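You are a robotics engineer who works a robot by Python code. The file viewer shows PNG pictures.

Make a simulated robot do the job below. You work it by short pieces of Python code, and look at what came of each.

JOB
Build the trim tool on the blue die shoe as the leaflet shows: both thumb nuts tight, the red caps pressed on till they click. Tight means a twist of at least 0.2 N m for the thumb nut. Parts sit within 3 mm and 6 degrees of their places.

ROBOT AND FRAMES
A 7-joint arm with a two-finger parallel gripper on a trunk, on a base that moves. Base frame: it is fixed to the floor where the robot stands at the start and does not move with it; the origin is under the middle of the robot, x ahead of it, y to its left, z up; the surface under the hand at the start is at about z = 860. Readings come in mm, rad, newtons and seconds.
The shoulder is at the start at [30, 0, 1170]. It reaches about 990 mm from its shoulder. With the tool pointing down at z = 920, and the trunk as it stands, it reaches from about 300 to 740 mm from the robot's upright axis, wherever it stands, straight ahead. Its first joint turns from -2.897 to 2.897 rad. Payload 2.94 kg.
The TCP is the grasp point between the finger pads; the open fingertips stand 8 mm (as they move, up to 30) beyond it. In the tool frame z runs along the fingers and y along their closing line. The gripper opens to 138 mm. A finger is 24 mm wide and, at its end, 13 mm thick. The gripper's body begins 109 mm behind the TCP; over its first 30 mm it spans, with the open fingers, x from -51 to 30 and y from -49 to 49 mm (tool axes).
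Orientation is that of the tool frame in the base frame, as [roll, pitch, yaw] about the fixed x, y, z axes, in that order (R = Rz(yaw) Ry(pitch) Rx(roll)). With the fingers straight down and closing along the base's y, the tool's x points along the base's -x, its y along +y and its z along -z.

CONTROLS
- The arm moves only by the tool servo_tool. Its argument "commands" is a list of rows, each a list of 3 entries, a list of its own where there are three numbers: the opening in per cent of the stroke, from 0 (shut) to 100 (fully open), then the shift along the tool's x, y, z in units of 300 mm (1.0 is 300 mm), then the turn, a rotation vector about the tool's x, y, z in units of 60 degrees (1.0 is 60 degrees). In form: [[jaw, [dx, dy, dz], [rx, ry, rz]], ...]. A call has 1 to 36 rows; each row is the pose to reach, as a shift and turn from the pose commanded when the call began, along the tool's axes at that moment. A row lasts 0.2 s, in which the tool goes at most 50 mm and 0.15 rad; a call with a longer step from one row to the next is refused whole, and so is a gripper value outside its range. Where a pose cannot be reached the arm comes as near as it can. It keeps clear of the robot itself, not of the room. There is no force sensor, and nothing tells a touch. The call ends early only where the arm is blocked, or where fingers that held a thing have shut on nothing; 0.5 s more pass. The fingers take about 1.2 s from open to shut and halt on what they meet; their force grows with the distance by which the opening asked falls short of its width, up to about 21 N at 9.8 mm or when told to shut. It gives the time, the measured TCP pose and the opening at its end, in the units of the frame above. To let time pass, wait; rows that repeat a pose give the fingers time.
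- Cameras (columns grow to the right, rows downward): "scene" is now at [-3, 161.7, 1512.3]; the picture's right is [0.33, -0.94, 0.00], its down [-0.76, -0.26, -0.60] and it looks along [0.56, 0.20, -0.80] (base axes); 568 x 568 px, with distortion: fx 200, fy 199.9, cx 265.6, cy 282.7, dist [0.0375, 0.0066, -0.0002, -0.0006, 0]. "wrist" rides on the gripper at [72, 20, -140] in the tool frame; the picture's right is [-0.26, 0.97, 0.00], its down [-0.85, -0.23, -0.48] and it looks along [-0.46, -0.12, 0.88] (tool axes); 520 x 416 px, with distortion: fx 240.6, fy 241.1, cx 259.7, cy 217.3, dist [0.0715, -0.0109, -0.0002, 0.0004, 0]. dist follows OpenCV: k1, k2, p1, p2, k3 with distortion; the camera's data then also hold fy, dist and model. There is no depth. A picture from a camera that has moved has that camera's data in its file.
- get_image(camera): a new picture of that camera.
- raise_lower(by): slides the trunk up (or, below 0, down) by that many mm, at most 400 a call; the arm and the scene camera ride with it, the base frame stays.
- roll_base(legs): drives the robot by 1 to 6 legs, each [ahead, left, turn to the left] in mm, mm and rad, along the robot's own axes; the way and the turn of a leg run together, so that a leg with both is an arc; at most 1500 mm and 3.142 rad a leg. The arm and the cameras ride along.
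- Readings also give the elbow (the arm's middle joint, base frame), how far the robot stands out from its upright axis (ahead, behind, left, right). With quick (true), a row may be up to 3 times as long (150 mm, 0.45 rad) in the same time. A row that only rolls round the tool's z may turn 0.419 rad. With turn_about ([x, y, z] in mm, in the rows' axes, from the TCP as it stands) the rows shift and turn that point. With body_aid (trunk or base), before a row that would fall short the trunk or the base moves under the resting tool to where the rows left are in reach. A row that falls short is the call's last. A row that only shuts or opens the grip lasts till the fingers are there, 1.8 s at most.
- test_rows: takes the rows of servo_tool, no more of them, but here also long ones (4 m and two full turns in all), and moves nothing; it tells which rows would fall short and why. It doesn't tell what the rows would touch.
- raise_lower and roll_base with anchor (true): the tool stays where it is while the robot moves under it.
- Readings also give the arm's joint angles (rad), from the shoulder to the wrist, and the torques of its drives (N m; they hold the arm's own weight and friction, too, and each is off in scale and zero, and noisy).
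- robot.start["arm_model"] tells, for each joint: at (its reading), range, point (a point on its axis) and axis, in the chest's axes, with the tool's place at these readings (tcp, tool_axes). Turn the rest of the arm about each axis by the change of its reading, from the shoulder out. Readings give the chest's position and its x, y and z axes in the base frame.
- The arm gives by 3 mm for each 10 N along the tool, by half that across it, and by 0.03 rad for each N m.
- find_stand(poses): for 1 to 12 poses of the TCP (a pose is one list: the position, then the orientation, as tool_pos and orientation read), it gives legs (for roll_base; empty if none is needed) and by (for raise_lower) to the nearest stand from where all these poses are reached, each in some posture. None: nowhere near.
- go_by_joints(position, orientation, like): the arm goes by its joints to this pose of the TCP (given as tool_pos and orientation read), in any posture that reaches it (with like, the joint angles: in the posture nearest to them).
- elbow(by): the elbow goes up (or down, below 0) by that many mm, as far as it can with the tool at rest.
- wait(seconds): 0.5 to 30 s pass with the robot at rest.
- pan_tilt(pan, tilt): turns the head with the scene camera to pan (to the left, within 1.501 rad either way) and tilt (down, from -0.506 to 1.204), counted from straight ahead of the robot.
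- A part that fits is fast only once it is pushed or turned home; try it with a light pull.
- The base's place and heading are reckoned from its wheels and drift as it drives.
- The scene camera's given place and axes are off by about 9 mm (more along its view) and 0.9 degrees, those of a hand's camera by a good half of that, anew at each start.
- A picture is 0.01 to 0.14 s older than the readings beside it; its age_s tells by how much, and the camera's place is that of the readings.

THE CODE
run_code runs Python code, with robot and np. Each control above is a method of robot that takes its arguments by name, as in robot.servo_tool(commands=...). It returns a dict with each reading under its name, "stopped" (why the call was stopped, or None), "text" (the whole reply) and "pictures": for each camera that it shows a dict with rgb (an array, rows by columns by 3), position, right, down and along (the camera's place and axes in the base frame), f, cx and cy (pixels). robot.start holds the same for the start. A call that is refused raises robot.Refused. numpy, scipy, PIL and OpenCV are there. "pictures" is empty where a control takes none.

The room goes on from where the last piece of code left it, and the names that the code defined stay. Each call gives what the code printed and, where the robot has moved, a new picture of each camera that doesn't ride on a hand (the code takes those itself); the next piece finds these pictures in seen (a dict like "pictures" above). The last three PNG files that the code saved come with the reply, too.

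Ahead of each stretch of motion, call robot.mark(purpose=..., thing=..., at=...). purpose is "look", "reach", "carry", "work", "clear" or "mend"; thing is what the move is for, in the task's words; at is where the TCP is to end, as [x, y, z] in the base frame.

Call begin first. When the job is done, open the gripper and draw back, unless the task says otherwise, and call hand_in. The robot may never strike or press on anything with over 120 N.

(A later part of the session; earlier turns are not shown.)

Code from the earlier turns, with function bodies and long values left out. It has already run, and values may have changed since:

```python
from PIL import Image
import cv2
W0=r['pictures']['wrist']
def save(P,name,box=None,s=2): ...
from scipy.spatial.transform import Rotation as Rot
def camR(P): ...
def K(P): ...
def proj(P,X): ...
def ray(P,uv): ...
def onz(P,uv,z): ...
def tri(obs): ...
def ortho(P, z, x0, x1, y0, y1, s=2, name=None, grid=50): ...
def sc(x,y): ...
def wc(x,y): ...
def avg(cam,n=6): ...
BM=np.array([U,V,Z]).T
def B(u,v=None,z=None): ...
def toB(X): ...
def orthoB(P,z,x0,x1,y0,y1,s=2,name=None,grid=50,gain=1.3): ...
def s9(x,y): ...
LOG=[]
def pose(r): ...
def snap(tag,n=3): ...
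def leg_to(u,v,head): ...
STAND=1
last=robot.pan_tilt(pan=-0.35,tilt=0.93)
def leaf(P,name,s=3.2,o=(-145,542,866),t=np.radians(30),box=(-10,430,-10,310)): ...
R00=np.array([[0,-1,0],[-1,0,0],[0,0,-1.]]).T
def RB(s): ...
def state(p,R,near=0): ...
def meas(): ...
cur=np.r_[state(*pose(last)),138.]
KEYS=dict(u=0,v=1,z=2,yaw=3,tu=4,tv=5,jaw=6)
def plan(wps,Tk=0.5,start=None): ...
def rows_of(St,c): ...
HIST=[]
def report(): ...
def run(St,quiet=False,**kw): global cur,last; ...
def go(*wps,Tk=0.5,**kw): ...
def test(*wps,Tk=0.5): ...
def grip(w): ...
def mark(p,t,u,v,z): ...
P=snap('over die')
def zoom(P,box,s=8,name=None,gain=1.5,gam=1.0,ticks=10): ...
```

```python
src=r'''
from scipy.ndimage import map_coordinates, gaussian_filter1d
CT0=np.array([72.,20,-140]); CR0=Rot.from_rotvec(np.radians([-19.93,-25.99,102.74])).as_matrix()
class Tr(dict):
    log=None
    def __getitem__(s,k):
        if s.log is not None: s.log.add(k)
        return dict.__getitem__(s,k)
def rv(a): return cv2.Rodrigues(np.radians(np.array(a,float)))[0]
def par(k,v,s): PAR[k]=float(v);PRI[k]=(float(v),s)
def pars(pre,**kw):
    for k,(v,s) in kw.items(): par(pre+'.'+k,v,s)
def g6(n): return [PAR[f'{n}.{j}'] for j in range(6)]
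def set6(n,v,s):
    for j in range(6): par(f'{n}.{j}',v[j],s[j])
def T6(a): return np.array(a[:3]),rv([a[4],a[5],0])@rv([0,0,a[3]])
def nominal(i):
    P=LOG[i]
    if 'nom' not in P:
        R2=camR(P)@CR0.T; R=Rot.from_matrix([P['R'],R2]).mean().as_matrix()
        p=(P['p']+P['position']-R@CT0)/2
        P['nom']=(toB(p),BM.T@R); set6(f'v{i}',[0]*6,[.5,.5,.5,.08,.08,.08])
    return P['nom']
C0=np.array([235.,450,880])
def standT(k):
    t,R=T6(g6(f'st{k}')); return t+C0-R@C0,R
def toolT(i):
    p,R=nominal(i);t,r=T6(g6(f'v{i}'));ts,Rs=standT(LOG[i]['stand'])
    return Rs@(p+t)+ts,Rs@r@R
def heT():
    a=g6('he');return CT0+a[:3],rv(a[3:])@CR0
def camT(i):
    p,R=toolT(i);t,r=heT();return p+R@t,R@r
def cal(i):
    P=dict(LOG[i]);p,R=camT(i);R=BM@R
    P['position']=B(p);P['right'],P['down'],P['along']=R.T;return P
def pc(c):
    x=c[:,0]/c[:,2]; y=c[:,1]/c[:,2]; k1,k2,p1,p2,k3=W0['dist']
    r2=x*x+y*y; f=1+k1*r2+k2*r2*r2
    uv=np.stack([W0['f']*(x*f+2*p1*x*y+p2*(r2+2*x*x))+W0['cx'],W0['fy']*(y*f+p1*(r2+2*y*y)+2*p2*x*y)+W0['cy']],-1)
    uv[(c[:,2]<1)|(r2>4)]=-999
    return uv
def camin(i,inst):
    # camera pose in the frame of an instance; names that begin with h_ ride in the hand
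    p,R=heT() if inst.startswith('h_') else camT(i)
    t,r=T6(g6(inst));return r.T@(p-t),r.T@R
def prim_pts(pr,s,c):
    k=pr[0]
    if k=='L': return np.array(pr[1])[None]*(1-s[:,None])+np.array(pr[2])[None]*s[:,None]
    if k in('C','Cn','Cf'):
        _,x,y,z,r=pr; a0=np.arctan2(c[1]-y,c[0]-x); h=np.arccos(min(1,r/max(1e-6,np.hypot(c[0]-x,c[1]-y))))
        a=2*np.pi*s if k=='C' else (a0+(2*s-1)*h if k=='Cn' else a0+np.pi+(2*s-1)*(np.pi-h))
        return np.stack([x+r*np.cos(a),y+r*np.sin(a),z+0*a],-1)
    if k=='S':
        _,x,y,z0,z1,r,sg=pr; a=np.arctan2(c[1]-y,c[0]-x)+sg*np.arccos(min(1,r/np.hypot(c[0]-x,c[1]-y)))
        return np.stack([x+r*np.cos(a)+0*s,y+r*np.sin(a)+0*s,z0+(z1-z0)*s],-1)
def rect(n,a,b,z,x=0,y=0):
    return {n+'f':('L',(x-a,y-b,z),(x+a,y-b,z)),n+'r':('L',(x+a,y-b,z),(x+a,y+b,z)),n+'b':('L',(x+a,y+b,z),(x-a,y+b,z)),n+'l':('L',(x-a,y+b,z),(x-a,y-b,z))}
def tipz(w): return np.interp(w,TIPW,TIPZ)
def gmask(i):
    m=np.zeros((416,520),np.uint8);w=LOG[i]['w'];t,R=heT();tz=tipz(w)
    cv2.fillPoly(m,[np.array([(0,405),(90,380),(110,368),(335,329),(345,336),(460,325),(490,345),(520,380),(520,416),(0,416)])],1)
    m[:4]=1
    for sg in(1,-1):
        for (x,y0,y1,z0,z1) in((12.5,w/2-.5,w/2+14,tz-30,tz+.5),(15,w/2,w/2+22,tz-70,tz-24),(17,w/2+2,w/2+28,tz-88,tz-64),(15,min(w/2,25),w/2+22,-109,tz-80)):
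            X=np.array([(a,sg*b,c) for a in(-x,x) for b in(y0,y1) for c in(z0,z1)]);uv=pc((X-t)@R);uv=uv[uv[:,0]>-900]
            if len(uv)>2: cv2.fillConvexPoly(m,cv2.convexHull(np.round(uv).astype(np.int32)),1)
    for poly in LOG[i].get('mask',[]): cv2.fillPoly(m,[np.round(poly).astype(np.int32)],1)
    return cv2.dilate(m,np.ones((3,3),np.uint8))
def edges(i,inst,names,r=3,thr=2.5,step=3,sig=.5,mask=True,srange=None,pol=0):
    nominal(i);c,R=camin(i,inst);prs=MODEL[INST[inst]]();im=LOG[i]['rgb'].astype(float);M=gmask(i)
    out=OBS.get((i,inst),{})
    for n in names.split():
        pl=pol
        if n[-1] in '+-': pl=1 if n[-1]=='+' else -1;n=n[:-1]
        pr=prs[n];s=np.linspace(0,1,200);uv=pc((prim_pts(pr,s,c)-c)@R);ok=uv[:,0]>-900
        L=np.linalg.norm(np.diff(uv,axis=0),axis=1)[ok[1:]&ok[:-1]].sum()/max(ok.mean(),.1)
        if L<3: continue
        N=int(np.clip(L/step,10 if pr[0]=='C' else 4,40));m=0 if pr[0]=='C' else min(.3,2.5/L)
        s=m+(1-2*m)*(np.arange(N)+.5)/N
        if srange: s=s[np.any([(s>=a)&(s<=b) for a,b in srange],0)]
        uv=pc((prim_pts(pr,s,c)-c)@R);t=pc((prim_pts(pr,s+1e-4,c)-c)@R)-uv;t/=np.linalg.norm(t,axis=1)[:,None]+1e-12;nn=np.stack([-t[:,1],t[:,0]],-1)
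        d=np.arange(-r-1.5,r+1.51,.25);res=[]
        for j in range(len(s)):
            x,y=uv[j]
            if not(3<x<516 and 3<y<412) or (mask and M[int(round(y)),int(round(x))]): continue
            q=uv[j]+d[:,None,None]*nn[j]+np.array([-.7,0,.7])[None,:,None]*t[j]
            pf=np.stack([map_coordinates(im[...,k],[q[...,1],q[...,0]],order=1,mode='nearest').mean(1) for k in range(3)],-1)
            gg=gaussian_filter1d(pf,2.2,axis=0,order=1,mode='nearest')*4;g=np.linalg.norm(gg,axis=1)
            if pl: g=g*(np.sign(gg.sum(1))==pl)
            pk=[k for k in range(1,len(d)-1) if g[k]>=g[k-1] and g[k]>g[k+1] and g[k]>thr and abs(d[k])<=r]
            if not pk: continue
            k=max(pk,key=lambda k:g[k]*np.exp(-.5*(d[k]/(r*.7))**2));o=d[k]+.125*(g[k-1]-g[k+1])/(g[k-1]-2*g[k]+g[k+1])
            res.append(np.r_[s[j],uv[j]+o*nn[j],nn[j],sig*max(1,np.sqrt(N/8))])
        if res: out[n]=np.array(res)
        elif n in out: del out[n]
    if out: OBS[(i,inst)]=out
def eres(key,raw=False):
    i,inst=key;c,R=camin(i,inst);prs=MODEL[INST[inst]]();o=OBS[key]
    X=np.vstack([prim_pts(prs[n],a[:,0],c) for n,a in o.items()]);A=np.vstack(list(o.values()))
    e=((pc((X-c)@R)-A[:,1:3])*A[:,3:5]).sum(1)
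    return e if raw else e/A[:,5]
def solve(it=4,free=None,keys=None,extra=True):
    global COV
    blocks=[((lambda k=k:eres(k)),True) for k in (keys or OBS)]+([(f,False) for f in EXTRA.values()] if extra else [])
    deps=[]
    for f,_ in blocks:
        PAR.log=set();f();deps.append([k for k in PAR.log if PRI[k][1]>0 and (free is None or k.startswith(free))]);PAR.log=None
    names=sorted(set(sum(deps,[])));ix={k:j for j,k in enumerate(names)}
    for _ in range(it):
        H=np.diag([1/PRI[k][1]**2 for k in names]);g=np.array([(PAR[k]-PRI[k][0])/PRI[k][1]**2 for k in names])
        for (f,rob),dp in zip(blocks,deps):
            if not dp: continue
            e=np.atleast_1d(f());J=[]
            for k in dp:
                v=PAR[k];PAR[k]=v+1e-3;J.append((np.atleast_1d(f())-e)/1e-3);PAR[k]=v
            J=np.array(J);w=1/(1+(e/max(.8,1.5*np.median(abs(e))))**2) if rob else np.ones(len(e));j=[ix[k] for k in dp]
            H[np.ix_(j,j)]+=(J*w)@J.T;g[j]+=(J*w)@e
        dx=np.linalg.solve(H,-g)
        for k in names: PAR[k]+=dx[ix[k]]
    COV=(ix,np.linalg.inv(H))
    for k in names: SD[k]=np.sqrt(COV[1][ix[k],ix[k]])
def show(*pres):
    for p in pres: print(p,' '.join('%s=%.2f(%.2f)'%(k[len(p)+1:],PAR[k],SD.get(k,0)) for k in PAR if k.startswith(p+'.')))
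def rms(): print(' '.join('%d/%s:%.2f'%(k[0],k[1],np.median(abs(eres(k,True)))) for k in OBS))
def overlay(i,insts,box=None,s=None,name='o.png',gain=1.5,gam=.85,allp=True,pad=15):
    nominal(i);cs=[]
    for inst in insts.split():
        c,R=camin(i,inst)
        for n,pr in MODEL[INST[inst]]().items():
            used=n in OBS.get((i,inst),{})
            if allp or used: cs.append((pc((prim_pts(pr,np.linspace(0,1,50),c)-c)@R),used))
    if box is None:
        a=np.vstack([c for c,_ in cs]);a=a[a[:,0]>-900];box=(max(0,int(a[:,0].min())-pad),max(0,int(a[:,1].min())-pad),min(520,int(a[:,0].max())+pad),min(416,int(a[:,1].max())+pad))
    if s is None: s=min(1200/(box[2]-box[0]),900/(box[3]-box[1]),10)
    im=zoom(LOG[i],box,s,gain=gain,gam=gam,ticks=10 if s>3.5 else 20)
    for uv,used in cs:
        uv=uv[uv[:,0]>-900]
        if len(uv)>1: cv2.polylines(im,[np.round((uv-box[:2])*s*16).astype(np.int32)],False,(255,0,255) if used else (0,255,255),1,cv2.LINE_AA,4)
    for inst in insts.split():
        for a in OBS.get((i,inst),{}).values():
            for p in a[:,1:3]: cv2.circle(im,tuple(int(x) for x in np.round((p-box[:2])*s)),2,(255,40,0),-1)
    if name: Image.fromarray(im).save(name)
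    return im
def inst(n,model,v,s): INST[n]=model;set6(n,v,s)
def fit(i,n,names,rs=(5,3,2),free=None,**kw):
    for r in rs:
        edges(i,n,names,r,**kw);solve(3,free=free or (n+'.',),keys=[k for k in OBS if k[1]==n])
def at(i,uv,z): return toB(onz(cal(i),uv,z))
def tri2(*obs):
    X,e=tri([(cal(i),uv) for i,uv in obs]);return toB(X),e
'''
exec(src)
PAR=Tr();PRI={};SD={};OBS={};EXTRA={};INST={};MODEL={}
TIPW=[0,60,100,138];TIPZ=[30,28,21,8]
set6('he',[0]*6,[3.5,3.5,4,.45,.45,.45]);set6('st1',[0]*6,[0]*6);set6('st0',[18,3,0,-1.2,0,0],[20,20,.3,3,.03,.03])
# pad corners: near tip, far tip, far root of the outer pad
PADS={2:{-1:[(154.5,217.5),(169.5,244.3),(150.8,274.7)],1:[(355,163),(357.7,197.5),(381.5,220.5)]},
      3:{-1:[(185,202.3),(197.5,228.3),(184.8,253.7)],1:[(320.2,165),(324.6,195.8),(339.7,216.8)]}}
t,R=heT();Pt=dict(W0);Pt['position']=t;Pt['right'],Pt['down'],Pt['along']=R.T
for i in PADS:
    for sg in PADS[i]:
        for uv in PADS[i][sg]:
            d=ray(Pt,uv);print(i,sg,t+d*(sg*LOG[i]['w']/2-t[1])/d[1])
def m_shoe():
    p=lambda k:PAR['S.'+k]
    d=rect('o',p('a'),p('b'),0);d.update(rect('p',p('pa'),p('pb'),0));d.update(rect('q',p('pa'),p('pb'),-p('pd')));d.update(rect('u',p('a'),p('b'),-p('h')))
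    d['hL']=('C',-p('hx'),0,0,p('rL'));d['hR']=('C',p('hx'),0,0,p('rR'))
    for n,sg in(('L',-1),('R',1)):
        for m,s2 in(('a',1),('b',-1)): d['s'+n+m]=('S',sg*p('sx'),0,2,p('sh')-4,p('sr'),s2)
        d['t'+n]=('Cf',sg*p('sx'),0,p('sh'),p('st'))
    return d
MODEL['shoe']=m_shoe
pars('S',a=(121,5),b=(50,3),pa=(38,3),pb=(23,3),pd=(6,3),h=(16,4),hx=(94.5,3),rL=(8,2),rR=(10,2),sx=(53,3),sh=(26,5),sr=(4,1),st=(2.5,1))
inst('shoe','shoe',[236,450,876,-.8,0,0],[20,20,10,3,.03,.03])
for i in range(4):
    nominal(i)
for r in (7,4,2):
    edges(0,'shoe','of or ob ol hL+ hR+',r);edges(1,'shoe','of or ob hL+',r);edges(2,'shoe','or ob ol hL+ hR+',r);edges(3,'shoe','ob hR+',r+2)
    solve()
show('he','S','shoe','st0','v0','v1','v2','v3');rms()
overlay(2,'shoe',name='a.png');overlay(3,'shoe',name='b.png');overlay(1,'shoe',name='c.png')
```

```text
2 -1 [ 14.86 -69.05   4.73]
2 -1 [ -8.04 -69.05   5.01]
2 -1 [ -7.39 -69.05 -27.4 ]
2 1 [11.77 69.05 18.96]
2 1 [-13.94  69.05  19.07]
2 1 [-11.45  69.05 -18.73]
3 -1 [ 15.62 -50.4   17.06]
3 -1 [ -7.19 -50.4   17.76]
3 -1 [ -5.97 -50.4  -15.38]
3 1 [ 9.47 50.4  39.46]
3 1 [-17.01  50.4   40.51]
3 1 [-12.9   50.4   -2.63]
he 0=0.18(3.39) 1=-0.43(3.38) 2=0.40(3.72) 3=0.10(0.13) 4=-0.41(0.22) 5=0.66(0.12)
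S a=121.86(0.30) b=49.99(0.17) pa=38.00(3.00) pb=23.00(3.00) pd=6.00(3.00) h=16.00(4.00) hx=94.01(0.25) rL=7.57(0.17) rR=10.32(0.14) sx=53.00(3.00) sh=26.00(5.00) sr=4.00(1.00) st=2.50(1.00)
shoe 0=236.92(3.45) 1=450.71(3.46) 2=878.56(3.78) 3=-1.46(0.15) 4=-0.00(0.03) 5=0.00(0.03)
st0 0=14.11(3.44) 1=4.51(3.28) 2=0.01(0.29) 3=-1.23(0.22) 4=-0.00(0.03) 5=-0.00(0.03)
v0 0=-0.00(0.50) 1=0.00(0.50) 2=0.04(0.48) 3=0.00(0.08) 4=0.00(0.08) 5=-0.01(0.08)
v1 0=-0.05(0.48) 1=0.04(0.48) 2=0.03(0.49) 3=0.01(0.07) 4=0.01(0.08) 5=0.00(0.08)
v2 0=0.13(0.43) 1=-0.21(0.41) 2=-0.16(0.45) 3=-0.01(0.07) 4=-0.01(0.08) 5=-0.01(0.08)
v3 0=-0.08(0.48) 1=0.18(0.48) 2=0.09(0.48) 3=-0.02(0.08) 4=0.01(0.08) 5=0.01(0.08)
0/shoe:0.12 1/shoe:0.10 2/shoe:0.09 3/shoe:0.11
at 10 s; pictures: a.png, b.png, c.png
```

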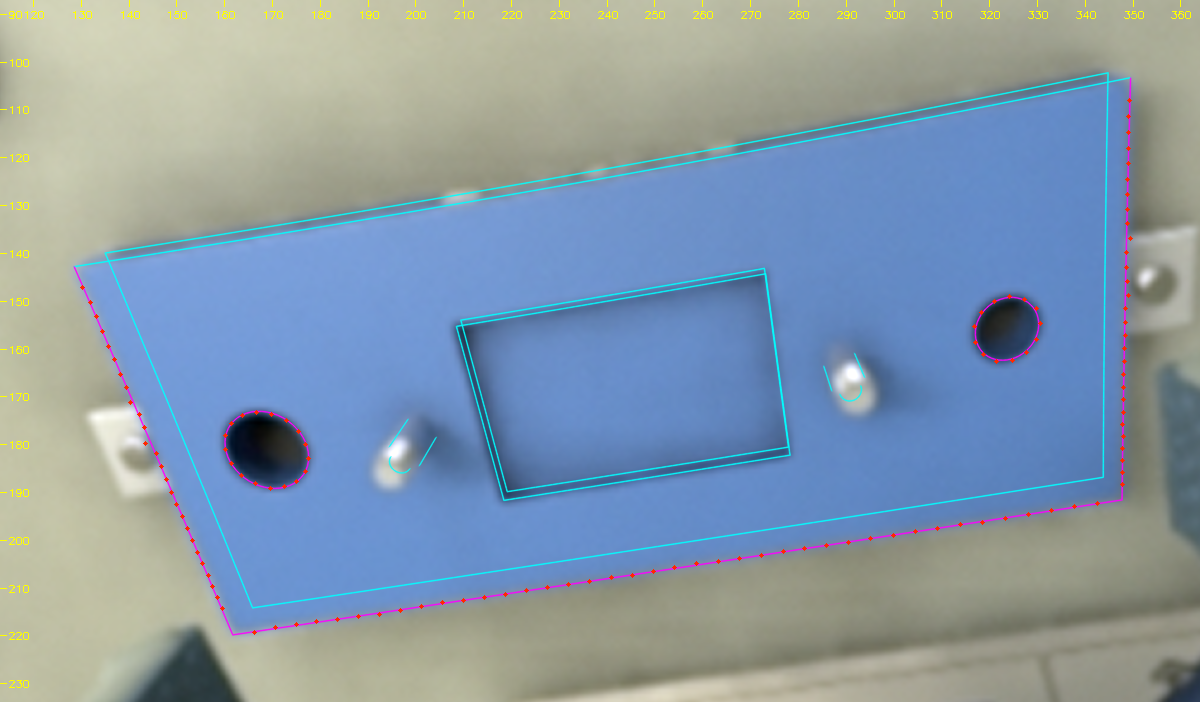

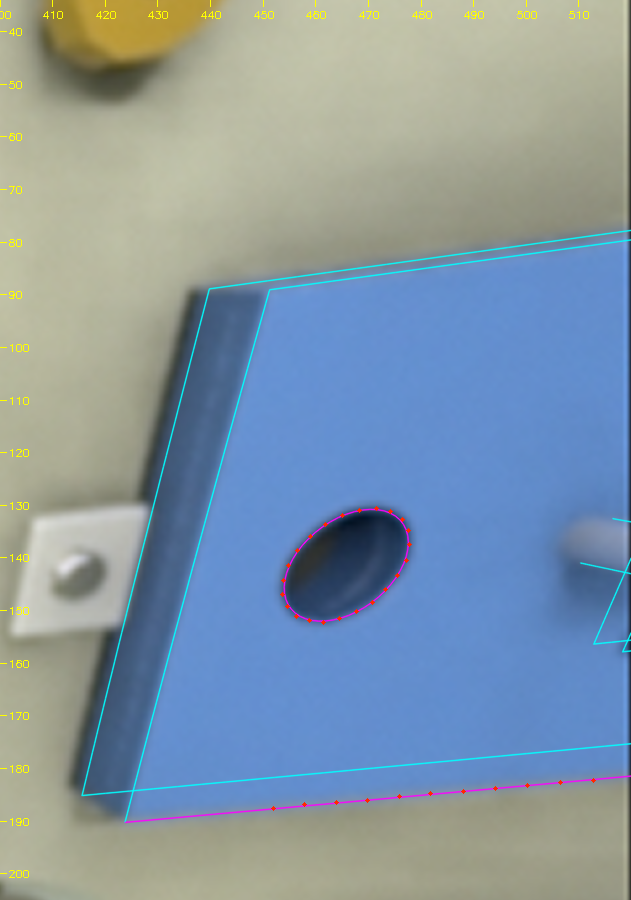

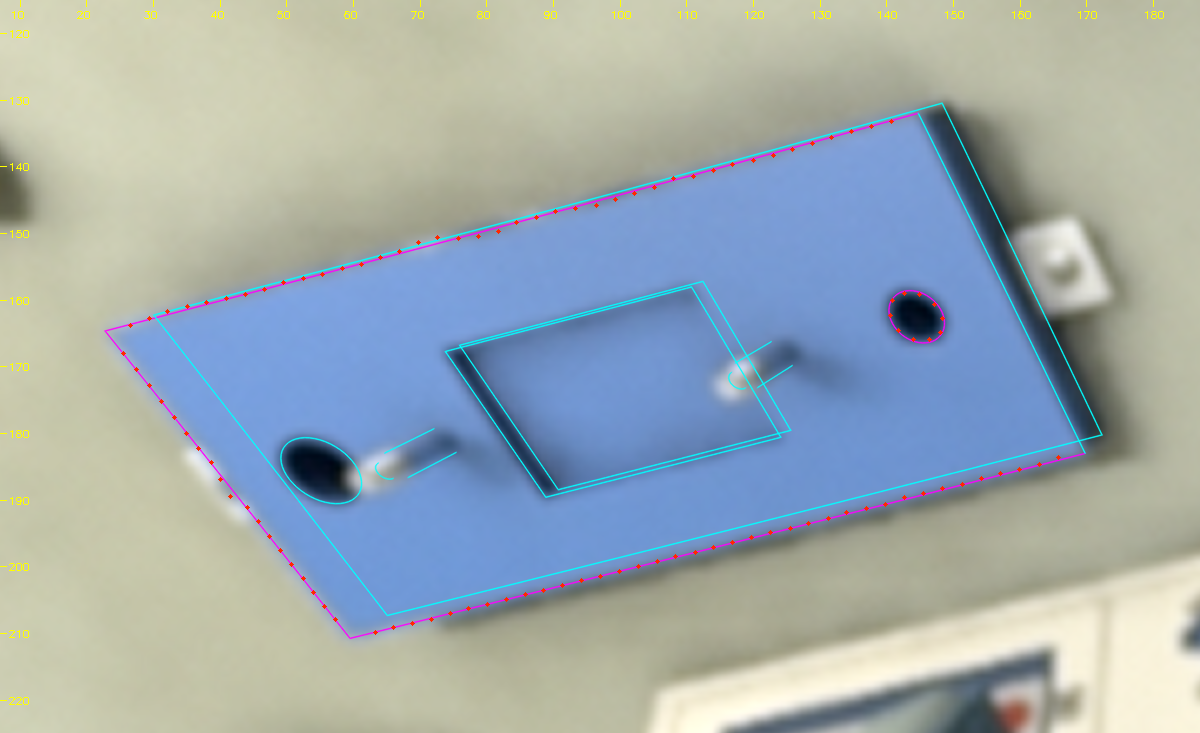

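```python
pars('F',x=(12,.7),x2=(11,1.5),l=(35,4),dy=(0,.7),dy2=(0,.7))
def padres(i):
    t,R=heT();w=LOG[i]['w']/2+PAR[f'F.w{i}'];z=PAR[f'F.z{i}'];e=[]
    for sg in PADS[i]:
        X=np.array([(PAR['F.x'],sg*(w+PAR['F.dy']),z),(-PAR['F.x'],sg*(w+PAR['F.dy']),z),(-PAR['F.x2'],sg*(w+PAR['F.dy2']),z-PAR['F.l'])])
        for a,b in zip(pc((X-t)@R),PADS[i][sg]):
            if b is not None: e+=list((a-b)/.6)
    return np.array(e)
def addpad(i,z,sz=4):
    par(f'F.w{i}',0,.2);par(f'F.z{i}',z,sz);EXTRA[f'pad{i}']=lambda i=i:padres(i)
addpad(2,8,1.5);addpad(3,22)
solve();show('he','F','shoe');print(padres(2),padres(3))
def m_die():
    p=lambda k:PAR['D.'+k]
    d=rect('o',p('a'),p('b'),0);d.update(rect('p',p('pa'),p('pb'),0));d.update(rect('u',p('a'),p('b'),-p('h')));d.update(rect('q',p('pa'),p('pb'),-p('h')))
    return d
MODEL['die']=m_die
pars('D',a=(37,3),b=(22,3),pa=(25,3),pb=(10,3),h=(18,4))
par('T.z',860,5)
EXTRA['shoe_on']=lambda:(PAR['shoe.2']-PAR['S.h']-PAR['T.z'])/.2
EXTRA['die_on']=lambda:(PAR['die.2']-PAR['D.h']-PAR['T.z'])/.2
c=at(3,(244,160),PAR['shoe.2']);a=at(3,(256,117),878);b=at(3,(272,186),878);ang=np.degrees(np.arctan2(*(b-a)[1::-1]));print(c,ang)
inst('die','die',[*c,ang,0,0],[10,10,10,5,.03,.03])
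fit(3,'die','of or ob pf pb pl',rs=(4,2),free=('die.','D.'))
edges(3,'shoe','or ur',3);edges(1,'shoe','ol ul pr qr',1.5)
solve();show('he','F','S','shoe','D','die','T')
overlay(3,'die',name='a.png');overlay(2,'die',name='b.png');overlay(0,'die',name='c.png')
```

```text
he 0=-1.68(0.78) 1=3.66(0.48) 2=-0.16(1.72) 3=0.03(0.12) 4=-0.47(0.20) 5=0.76(0.09)
F x=11.85(0.18) x2=11.32(0.60) l=32.71(1.02) dy=-0.31(0.48) dy2=0.55(0.50) w2=-0.05(0.18) z2=8.11(1.32) w3=0.07(0.17) z3=21.93(1.40)
shoe 0=232.38(0.67) 1=452.54(0.95) 2=879.25(1.78) 3=-1.58(0.13) 4=-0.00(0.03) 5=0.00(0.03)
[-0.17 -0.62  0.61 -0.32 -0.33 -0.11  0.03  0.76  0.7  -0.45  0.13  0.23] [-0.37 -0.5   0.11  0.12  0.1   0.3  -0.4   0.43  0.67  0.29 -0.8  -0.24]
[552.66 438.36 879.25] 96.80054060094878
he 0=-1.73(0.73) 1=3.63(0.46) 2=0.01(1.62) 3=0.03(0.12) 4=-0.47(0.18) 5=0.76(0.09)
F x=11.84(0.18) x2=11.33(0.59) l=32.67(1.01) dy=-0.34(0.47) dy2=0.53(0.50) w2=-0.05(0.18) z2=8.20(1.28) w3=0.07(0.17) z3=22.02(1.36)
S a=122.08(0.22) b=50.05(0.16) pa=38.95(0.46) pb=23.00(3.00) pd=6.78(0.67) h=17.12(0.40) hx=94.01(0.23) rL=7.60(0.18) rR=10.34(0.14) sx=53.00(3.00) sh=26.00(5.00) sr=4.00(1.00) st=2.50(1.00)
shoe 0=232.29(0.59) 1=452.68(0.90) 2=878.60(1.64) 3=-1.56(0.12) 4=0.00(0.03) 5=0.00(0.03)
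D a=37.31(2.14) b=22.60(0.35) pa=25.34(2.12) pb=10.83(0.21) h=18.20(3.60)
die 0=552.17(0.72) 1=437.98(2.41) 2=879.67(3.87) 3=97.82(0.34) 4=-0.00(0.03) 5=0.00(0.03)
T z=861.47(1.68)
at 10 s; pictures: a.png, b.png, c.png
```

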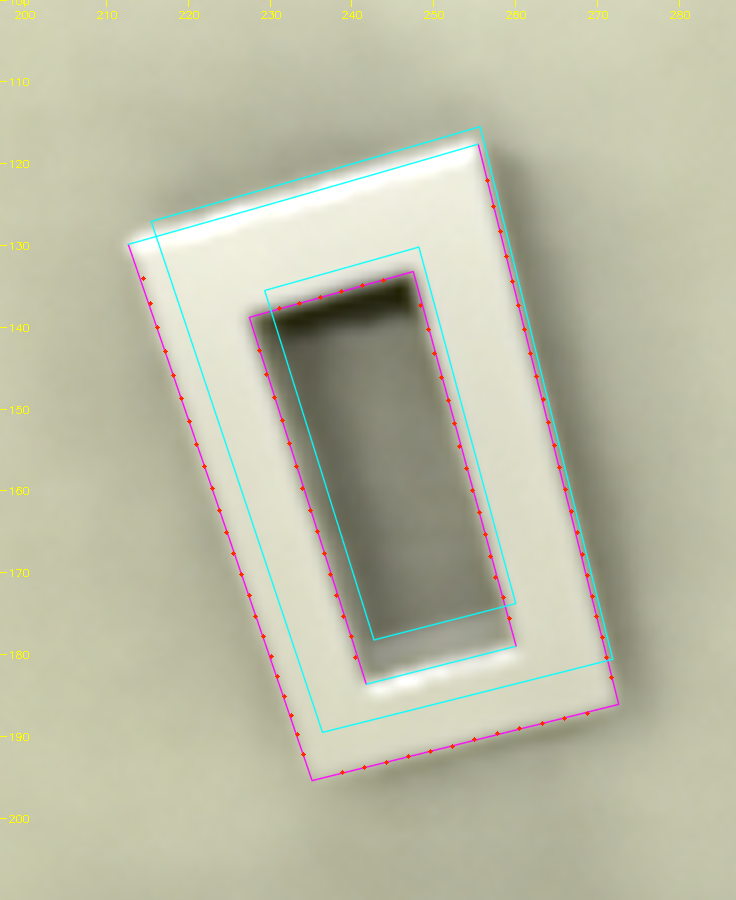

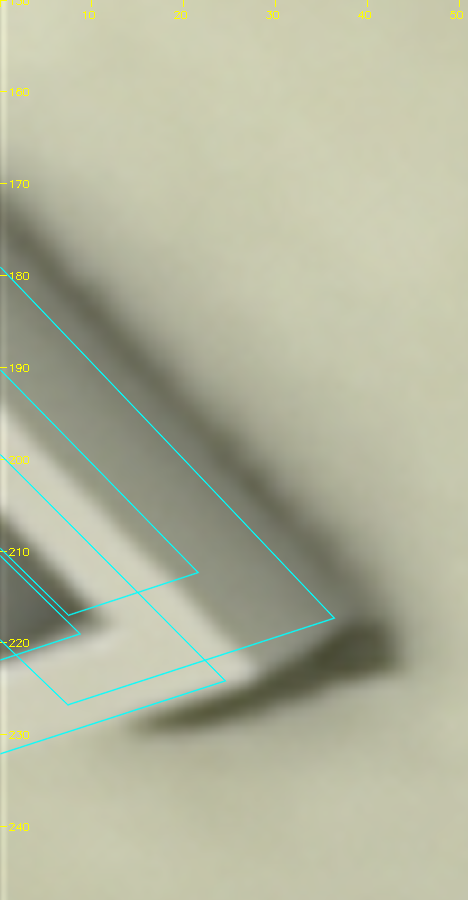

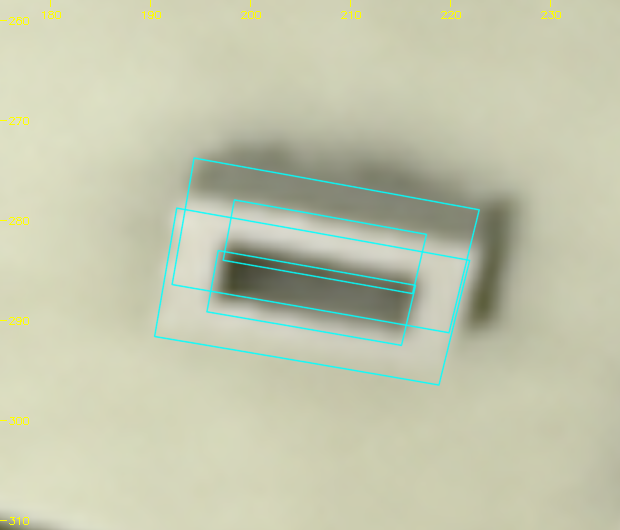

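```python
PAR['die.2']-=4;PAR['D.h']-=4;PAR['die.1']+=1
for r in (2.5,1.5):
    edges(3,'die','of or ob pf pb pl',r);edges(2,'die','ob or pb pr',r);edges(0,'die','ob or pb pf',r);solve()
show('he','D','die','T','shoe')
def true_state(i=-1):
    p,R=toolT(i%len(LOG));return state(B(p),BM@R,cur[3])
print(true_state()-cur[:6])
def tgt(i=-1,**kw):
    # command that brings the tool to a true pose, by the offset seen in the last picture
    d=true_state(i)-LOG[i].get('cmd',cur)[:6];return {k:(v-d[KEYS[k]] if k in KEYS and k!='jaw' else v) for k,v in kw.items()}
_snap=snap
def snap(tag,n=3):
    P=_snap(tag,n);P['cmd']=cur.copy();nominal(len(LOG)-1);return P
go(tgt(u=PAR['die.0'],v=PAR['die.1'],z=945,yaw=PAR['die.3']-90,jaw=66,sp=150),tgt(z=PAR['T.z']+6.5+29.8,sp=90))
P=snap('at die');i=len(LOG)-1;overlay(i,'die',(130,100,400,330),name='a.png')
```

```text
he 0=-1.61(0.67) 1=3.74(0.44) 2=-0.01(1.61) 3=0.06(0.11) 4=-0.51(0.14) 5=0.77(0.09)
D a=38.24(0.31) b=22.99(0.16) pa=25.40(0.28) pb=10.95(0.14) h=14.05(0.99)
die 0=552.62(0.57) 1=438.80(0.84) 2=875.62(1.86) 3=97.71(0.32) 4=-0.00(0.03) 5=0.00(0.03)
T z=861.57(1.68)
shoe 0=232.40(0.57) 1=452.81(0.82) 2=878.74(1.64) 3=-1.57(0.11) 4=0.00(0.03) 5=0.00(0.03)
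[-0.03  1.79 -0.25 -0.1  -0.19  0.02]
t=12.0 cmd [552.65 437.01 898.12   7.81   0.     0.    66.  ] 
  meas-cmd [ 0.18 -0.16 -1.72 -0.09 -0.13  0.08] w 67.1 stopped None 
  q [0.588, 0.777, -0.429, 1.712, 0.44, 0.752, -1.382] tau [0.66, -18.69, -2.64, -6.88, -0.34, 0.0, 0.18] trunk [-390.0, 64.0]
snap 4 at die cam in tool [  72.47   17.59 -141.03] [-19.92 -26.14 102.75]
at 12 s; pictures: scene, a.png
```

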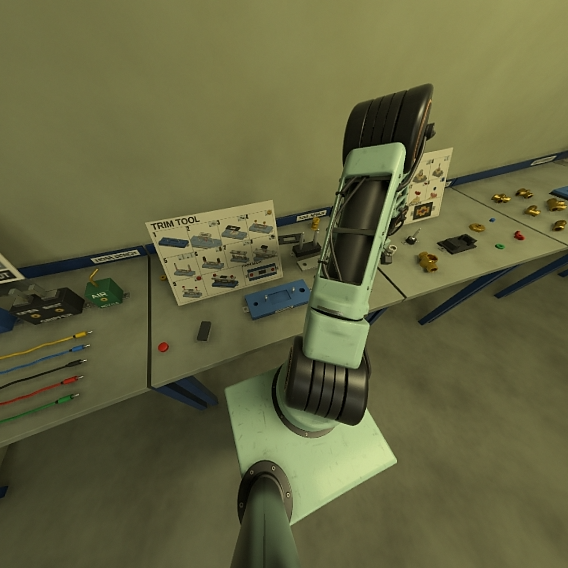

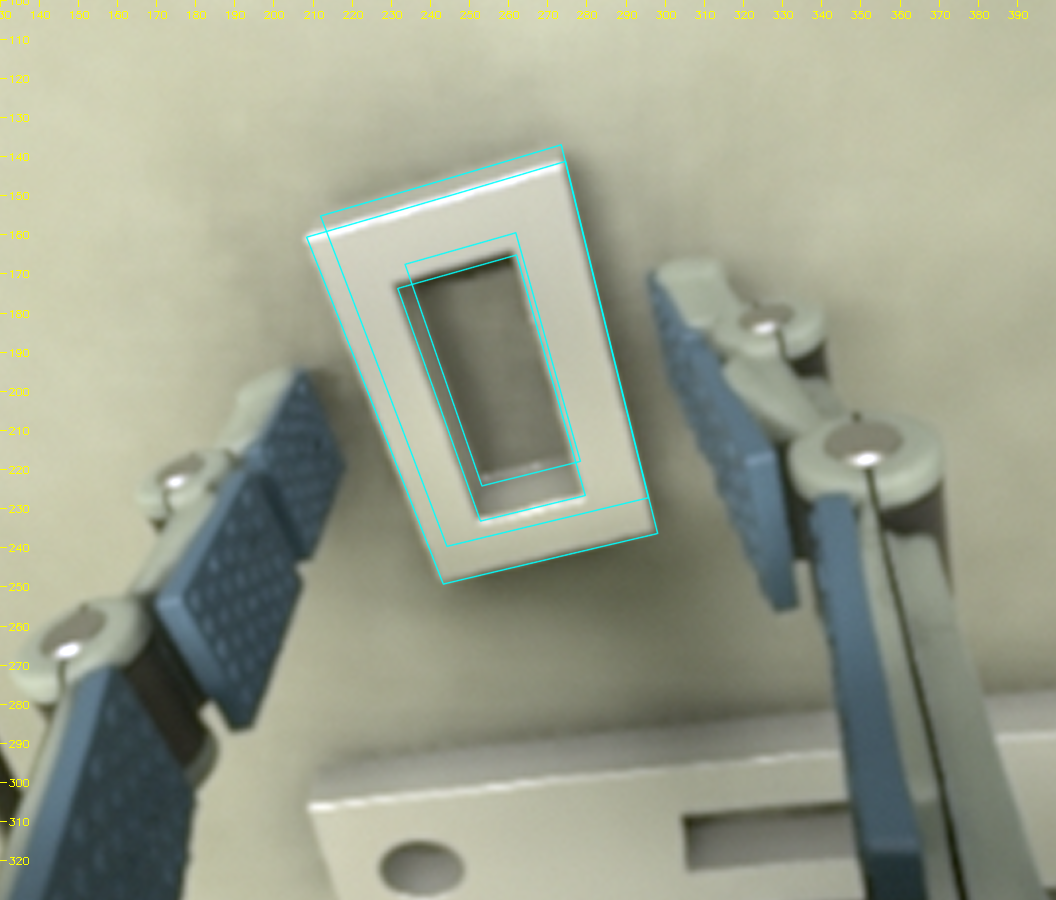

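```python
for r in (3,1.5):
    edges(4,'die','of or ob pf pb pl',r);edges(4,'die','qr',r+1);edges(3,'die','qr',r);solve()
show('he','D','die','T','shoe','v4');print(true_state())
grip(0)
P=snap('die gripped');i=len(LOG)-1;overlay(i,'die',(170,120,350,290),name='a.png')
Image.fromarray(np.hstack([zoom(LOG[4],(170,180,240,260),9,gam=.7),zoom(LOG[4],(280,155,350,235),9,gam=.7)])).save('b.png')
```

```text
he 0=-1.68(0.66) 1=4.19(0.37) 2=0.05(1.60) 3=0.18(0.09) 4=-0.51(0.13) 5=0.85(0.08)
D a=38.38(0.29) b=22.85(0.12) pa=25.12(0.15) pb=10.96(0.09) h=15.52(0.63)
die 0=552.96(0.41) 1=437.99(0.71) 2=876.44(1.71) 3=97.66(0.20) 4=-0.00(0.03) 5=-0.00(0.03)
T z=860.99(1.65)
shoe 0=232.96(0.47) 1=452.65(0.77) 2=878.48(1.62) 3=-1.63(0.11) 4=0.00(0.03) 5=-0.00(0.03)
v4 0=-0.20(0.37) 1=0.47(0.38) 2=0.23(0.42) 3=-0.00(0.08) 4=0.01(0.08) 5=0.00(0.08)
[553.93 437.31 897.18   7.69  -0.07   0.03]
t=13.2 cmd [552.65 437.01 898.12   7.81   0.     0.     0.  ] 
  meas-cmd [-0.11 -0.27 -1.72 -0.09 -0.12  0.02] w 46.1 stopped None 
  q [0.586, 0.775, -0.429, 1.714, 0.44, 0.75, -1.382] tau [0.11, -19.1, -2.33, -6.45, -0.36, 0.11, 0.22] trunk [-390.0, 64.0]
snap 5 die gripped cam in tool [  72.49   17.67 -140.94] [-19.91 -26.17 102.75]
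at 13 s; pictures: scene, a.png, b.png
```

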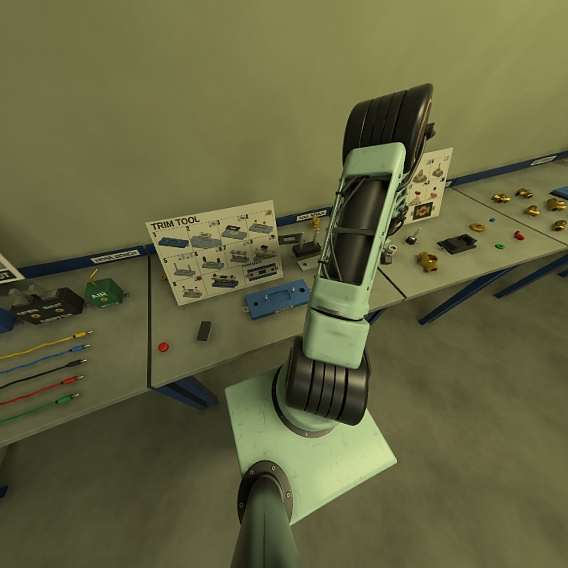

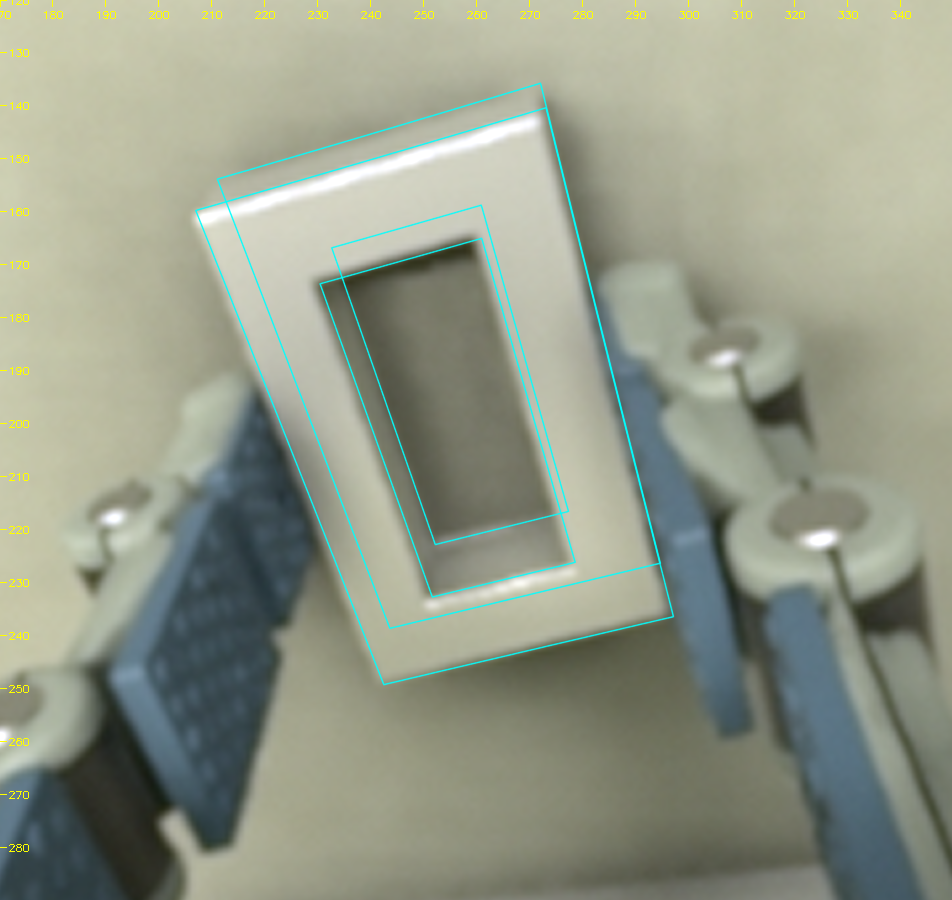

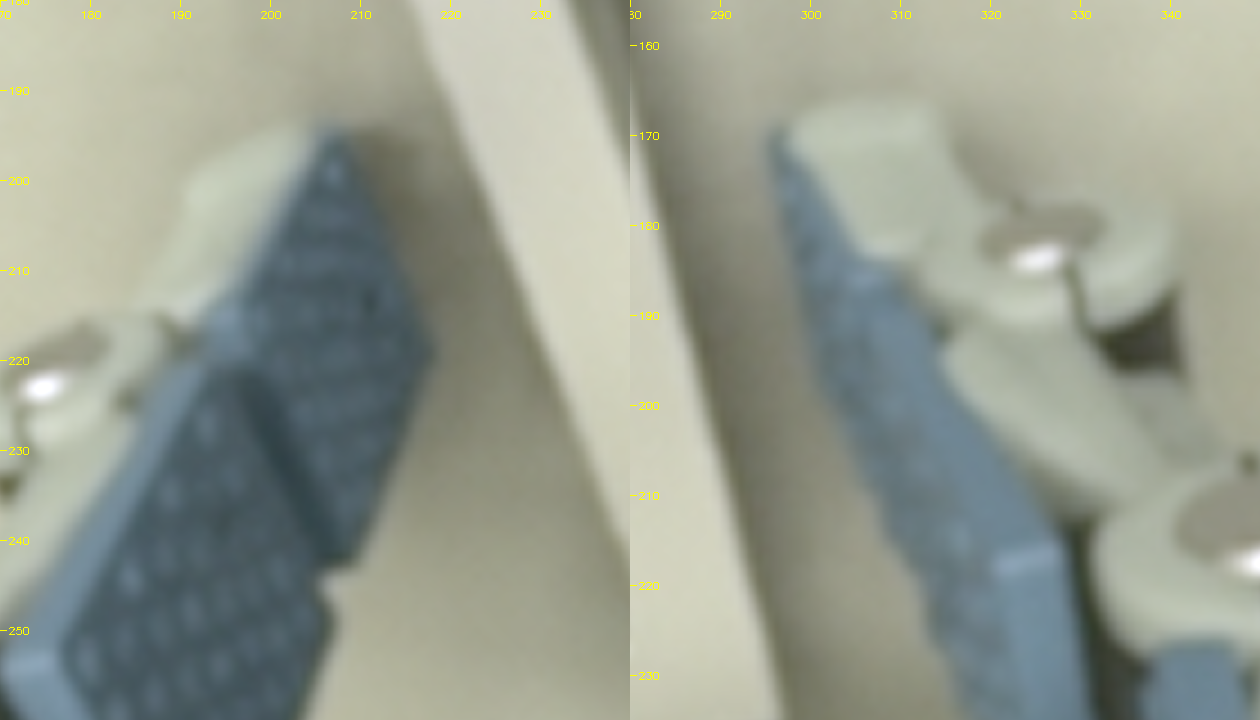

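```python
def camin(i,inst):
    if inst.startswith('h_'): p,R=heT();p=R00@p;R=R00@R
    else: p,R=camT(i)
    t,r=T6(g6(inst));return r.T@(p-t),r.T@R
def six(t,R,near=0): return state(B(t),BM@R@R00,near)
def to_hand(n,i,hn=None,s=(1.5,1.5,.5,2,1,1)):
    p,R=toolT(i);R=R@R00.T;t,r=T6(g6(n));hn=hn or 'h_'+n
    inst(hn,INST[n],six(R.T@(t-p),R.T@r),s)
def held_world(hn,i,pt=(0,0,0)):
    p,R=toolT(i);R=R@R00.T;t,r=T6(g6(hn));return six(p+R@(t+r@np.array(pt,float)),R@r)
def in_shoe(a):
    t,r=T6(g6('shoe'));p,R=T6(a);return six(r.T@(p-t),r.T@R)
def shoe_pt(x,y=0,z=0):
    t,r=T6(g6('shoe'));return t+r@np.array([x,y,z],float)
PADS[4]={-1:[(207.5,193.5),(218.3,218.8),(209.3,242.8)],1:[(295.2,168.7),(300.8,198.5),None]};addpad(4,28.3,1)
EXTRA['diew']=lambda:(PAR['D.b']-23)/.1
solve();show('he','F','T')
to_hand('die',4);fit(5,'h_die','of or ob pf pb pl',rs=(2,1.5));show('h_die')
mark('carry','the grey die block into the pocket of the shoe',233,452.6,908)
go(dict(z=968,sp=150),dict(u=233,v=452.6,z=968,yaw=88.4),dict(z=926,sp=90))
P=snap('die over pocket');i=len(LOG)-1;overlay(i,'shoe h_die',(60,0,460,340),name='a.png')
```

```text
he 0=-1.42(0.61) 1=4.23(0.35) 2=-0.46(1.36) 3=0.15(0.08) 4=-0.50(0.13) 5=0.83(0.08)
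F x=11.85(0.15) x2=11.37(0.56) l=32.81(0.93) dy=-0.01(0.37) dy2=0.91(0.45) w2=-0.07(0.18) z2=8.26(0.85) w3=0.00(0.16) z3=22.17(0.89) w4=0.14(0.17) z4=28.26(0.82)
T z=861.26(1.42)
h_die 0=0.05(0.10) 1=0.84(0.19) 2=-20.74(0.41) 3=89.99(0.24) 4=0.32(0.41) 5=0.08(0.71)
t=17.2 cmd [233.  452.6 926.   88.4   0.    0.    0. ] 
  meas-cmd [ 0.43  2.21  0.    0.28 -0.15  0.12] w 46.1 stopped None 
  q [0.166, 0.354, -0.096, 2.323, 0.079, 0.469, -1.885] tau [-0.35, -13.67, -0.36, -5.94, -0.35, 0.01, 0.18] trunk [-390.0, 64.0]
snap 6 die over pocket cam in tool [  72.32   21.09 -138.39] [-19.79 -26.09 102.81]
at 17 s; pictures: scene, a.png
```

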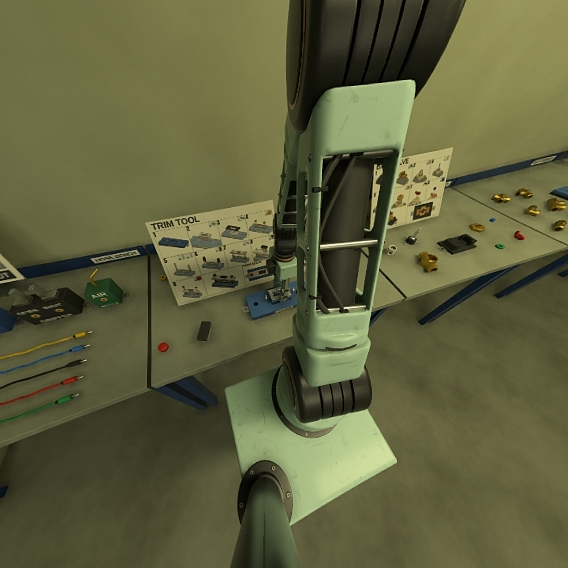

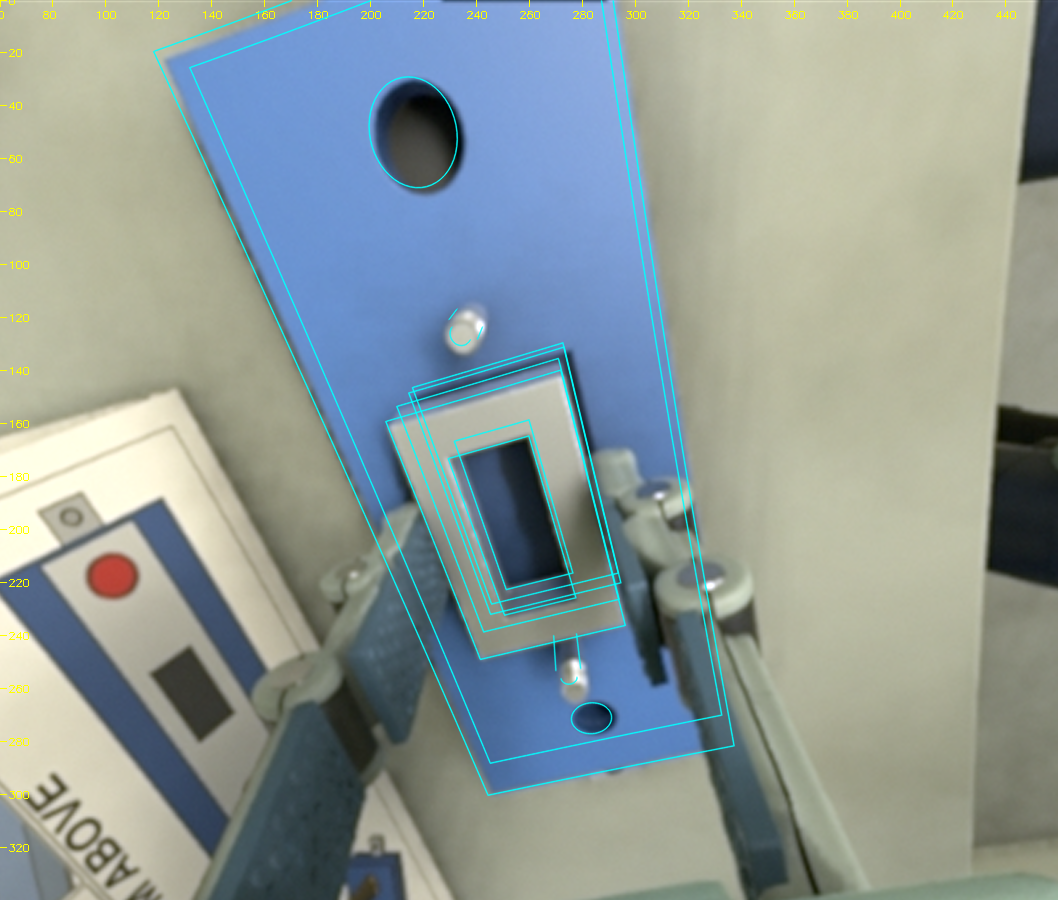

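```python
PAR['S.sh']=33;PAR['S.sx']=54;PAR['S.pb']=24
for r in (5,2,1.5):
    edges(6,'shoe','of or ob ol hL+ hR+',r);edges(6,'h_die','of or ob ol pf pb pl pr',min(r,2));solve()
show('he','S','shoe','D','h_die','T','v6','v4','F');rms()
print('die in shoe',in_shoe(held_world('h_die',6,(0,0,-PAR['D.h']))),true_state()-cur[:6])
overlay(6,'shoe h_die',(170,20,340,305),name='a.png',s=4);zoom(LOG[6],(190,105,320,285),6,'b.png')
```

```text
he 0=-1.02(0.45) 1=4.39(0.31) 2=-1.14(0.69) 3=0.17(0.07) 4=-0.45(0.10) 5=0.80(0.07)
S a=122.23(0.18) b=50.09(0.12) pa=39.13(0.46) pb=23.00(3.00) pd=6.78(0.67) h=17.82(0.38) hx=94.27(0.18) rL=7.81(0.14) rR=10.59(0.09) sx=53.00(3.00) sh=26.00(5.00) sr=4.00(1.00) st=2.50(1.00)
shoe 0=232.40(0.32) 1=451.63(0.40) 2=878.99(0.75) 3=-1.55(0.09) 4=-0.00(0.03) 5=-0.01(0.03)
D a=37.98(0.15) b=22.97(0.07) pa=25.60(0.10) pb=10.93(0.06) h=16.15(0.49)
h_die 0=-0.05(0.16) 1=1.04(0.32) 2=-20.56(0.47) 3=89.95(0.20) 4=0.60(0.47) 5=-0.19(0.61)
T z=861.02(0.80)
v6 0=0.41(0.40) 1=0.42(0.37) 2=0.61(0.33) 3=-0.02(0.07) 4=0.02(0.08) 5=-0.00(0.08)
v4 0=-0.16(0.35) 1=0.23(0.36) 2=0.14(0.41) 3=0.00(0.08) 4=0.00(0.08) 5=-0.00(0.08)
F x=11.93(0.14) x2=11.31(0.55) l=33.21(0.86) dy=0.32(0.26) dy2=1.17(0.41) w2=0.01(0.17) z2=8.62(0.70) w3=0.02(0.16) z3=22.69(0.77) w4=0.09(0.17) z4=28.79(0.72)
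0/shoe:0.12 1/shoe:0.09 2/shoe:0.10 3/shoe:0.17 3/die:0.07 2/die:0.17 0/die:0.20 4/die:0.13 5/h_die:0.12 6/shoe:0.14 6/h_die:0.21
die in shoe [   0.28    3.15   10.11 -179.89    0.12    0.7 ] [ 1.02  2.18 -0.2   0.21 -0.06  0.09]
at 17 s; pictures: a.png, b.png
```

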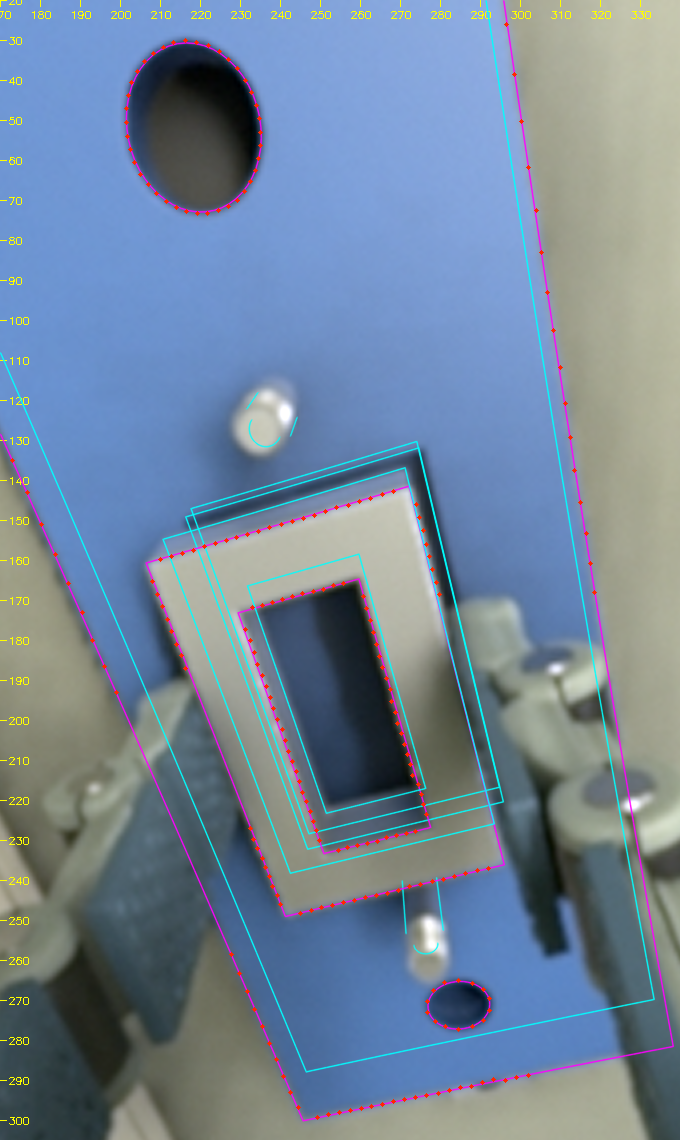

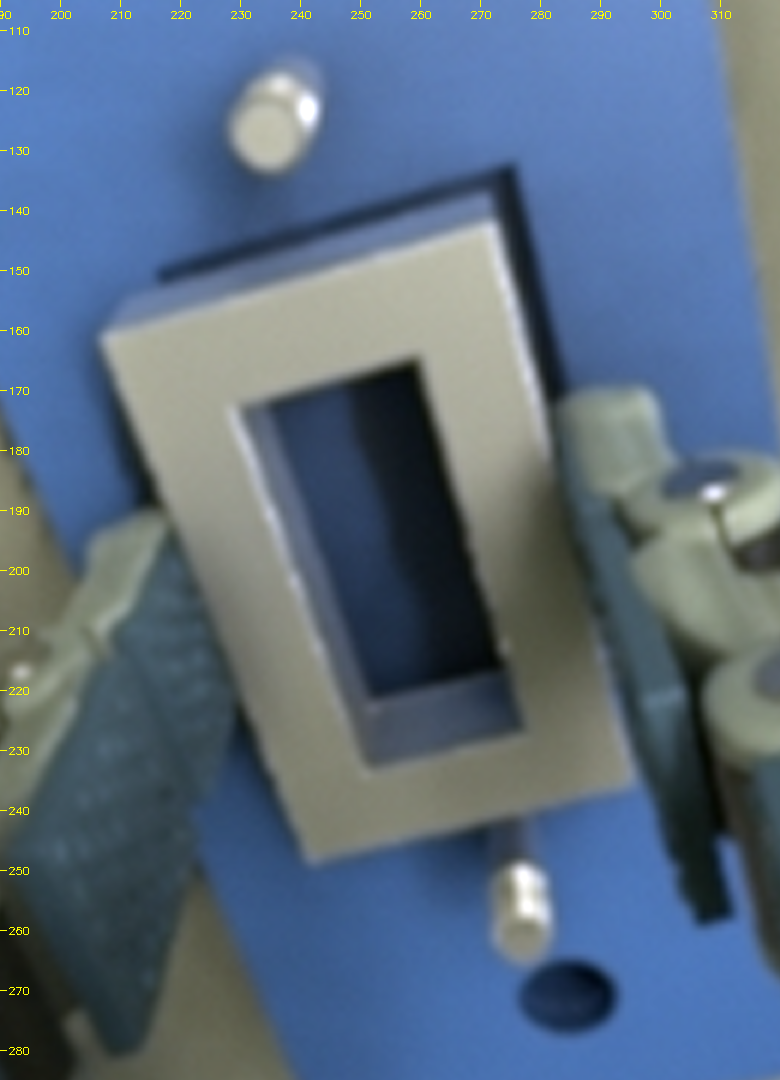

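```python
pars('S',sh=(35,4),sx=(53,3),pb=(23.7,1),st=(3.2,1))
EXTRA['dieh']=lambda:np.array([(PAR['D.h']-16)/.1,(PAR['D.a']-38)/.1])
go(dict(du=-.35,dv=-3.15,dz=-8,dyaw=-.1,sp=25),Tk=.3)
P=snap('die at rim');i=len(LOG)-1
for r in (3,1.5):
    edges(i,'shoe','of or ob ol hL+ hR+',r);edges(i,'h_die','of or ob ol pf pb pl pr',min(r,2));solve()
show('he','shoe','h_die',f'v{i}')
print('die in shoe',in_shoe(held_world('h_die',i,(0,0,-PAR['D.h']))),true_state()-cur[:6])
overlay(i,'shoe h_die',(170,10,340,305),name='a.png',s=4);zoom(LOG[i],(190,105,320,285),6,'b.png')
```

```text
t=18.3 cmd [232.65 449.45 918.    88.3    0.     0.     0.  ] 
  meas-cmd [ 1.3   2.04  1.    0.32  0.03 -0.17] w 46.1 stopped None 
  q [0.166, 0.372, -0.096, 2.335, 0.075, 0.438, -1.883] tau [1.07, -12.18, 0.3, -4.6, -0.03, 0.27, 0.13] trunk [-390.0, 64.0]
snap 7 die at rim cam in tool [  73.38   19.75 -139.39] [-20.04 -26.03 102.81]
he 0=-1.06(0.41) 1=4.35(0.29) 2=-1.15(0.61) 3=0.16(0.07) 4=-0.44(0.09) 5=0.80(0.07)
shoe 0=232.38(0.29) 1=451.60(0.32) 2=879.27(0.68) 3=-1.55(0.08) 4=-0.00(0.03) 5=-0.00(0.03)
h_die 0=-0.06(0.15) 1=1.08(0.29) 2=-20.57(0.46) 3=89.92(0.16) 4=0.48(0.41) 5=-0.33(0.53)
v7 0=-0.01(0.31) 1=0.01(0.30) 2=-0.76(0.29) 3=0.01(0.06) 4=-0.00(0.08) 5=-0.02(0.07)
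die in shoe [   1.08    0.08    2.13 -179.94    0.33    0.34] [ 1.93  2.14 -0.03  0.29  0.   -0.15]
at 18 s; pictures: scene, a.png, b.png
```

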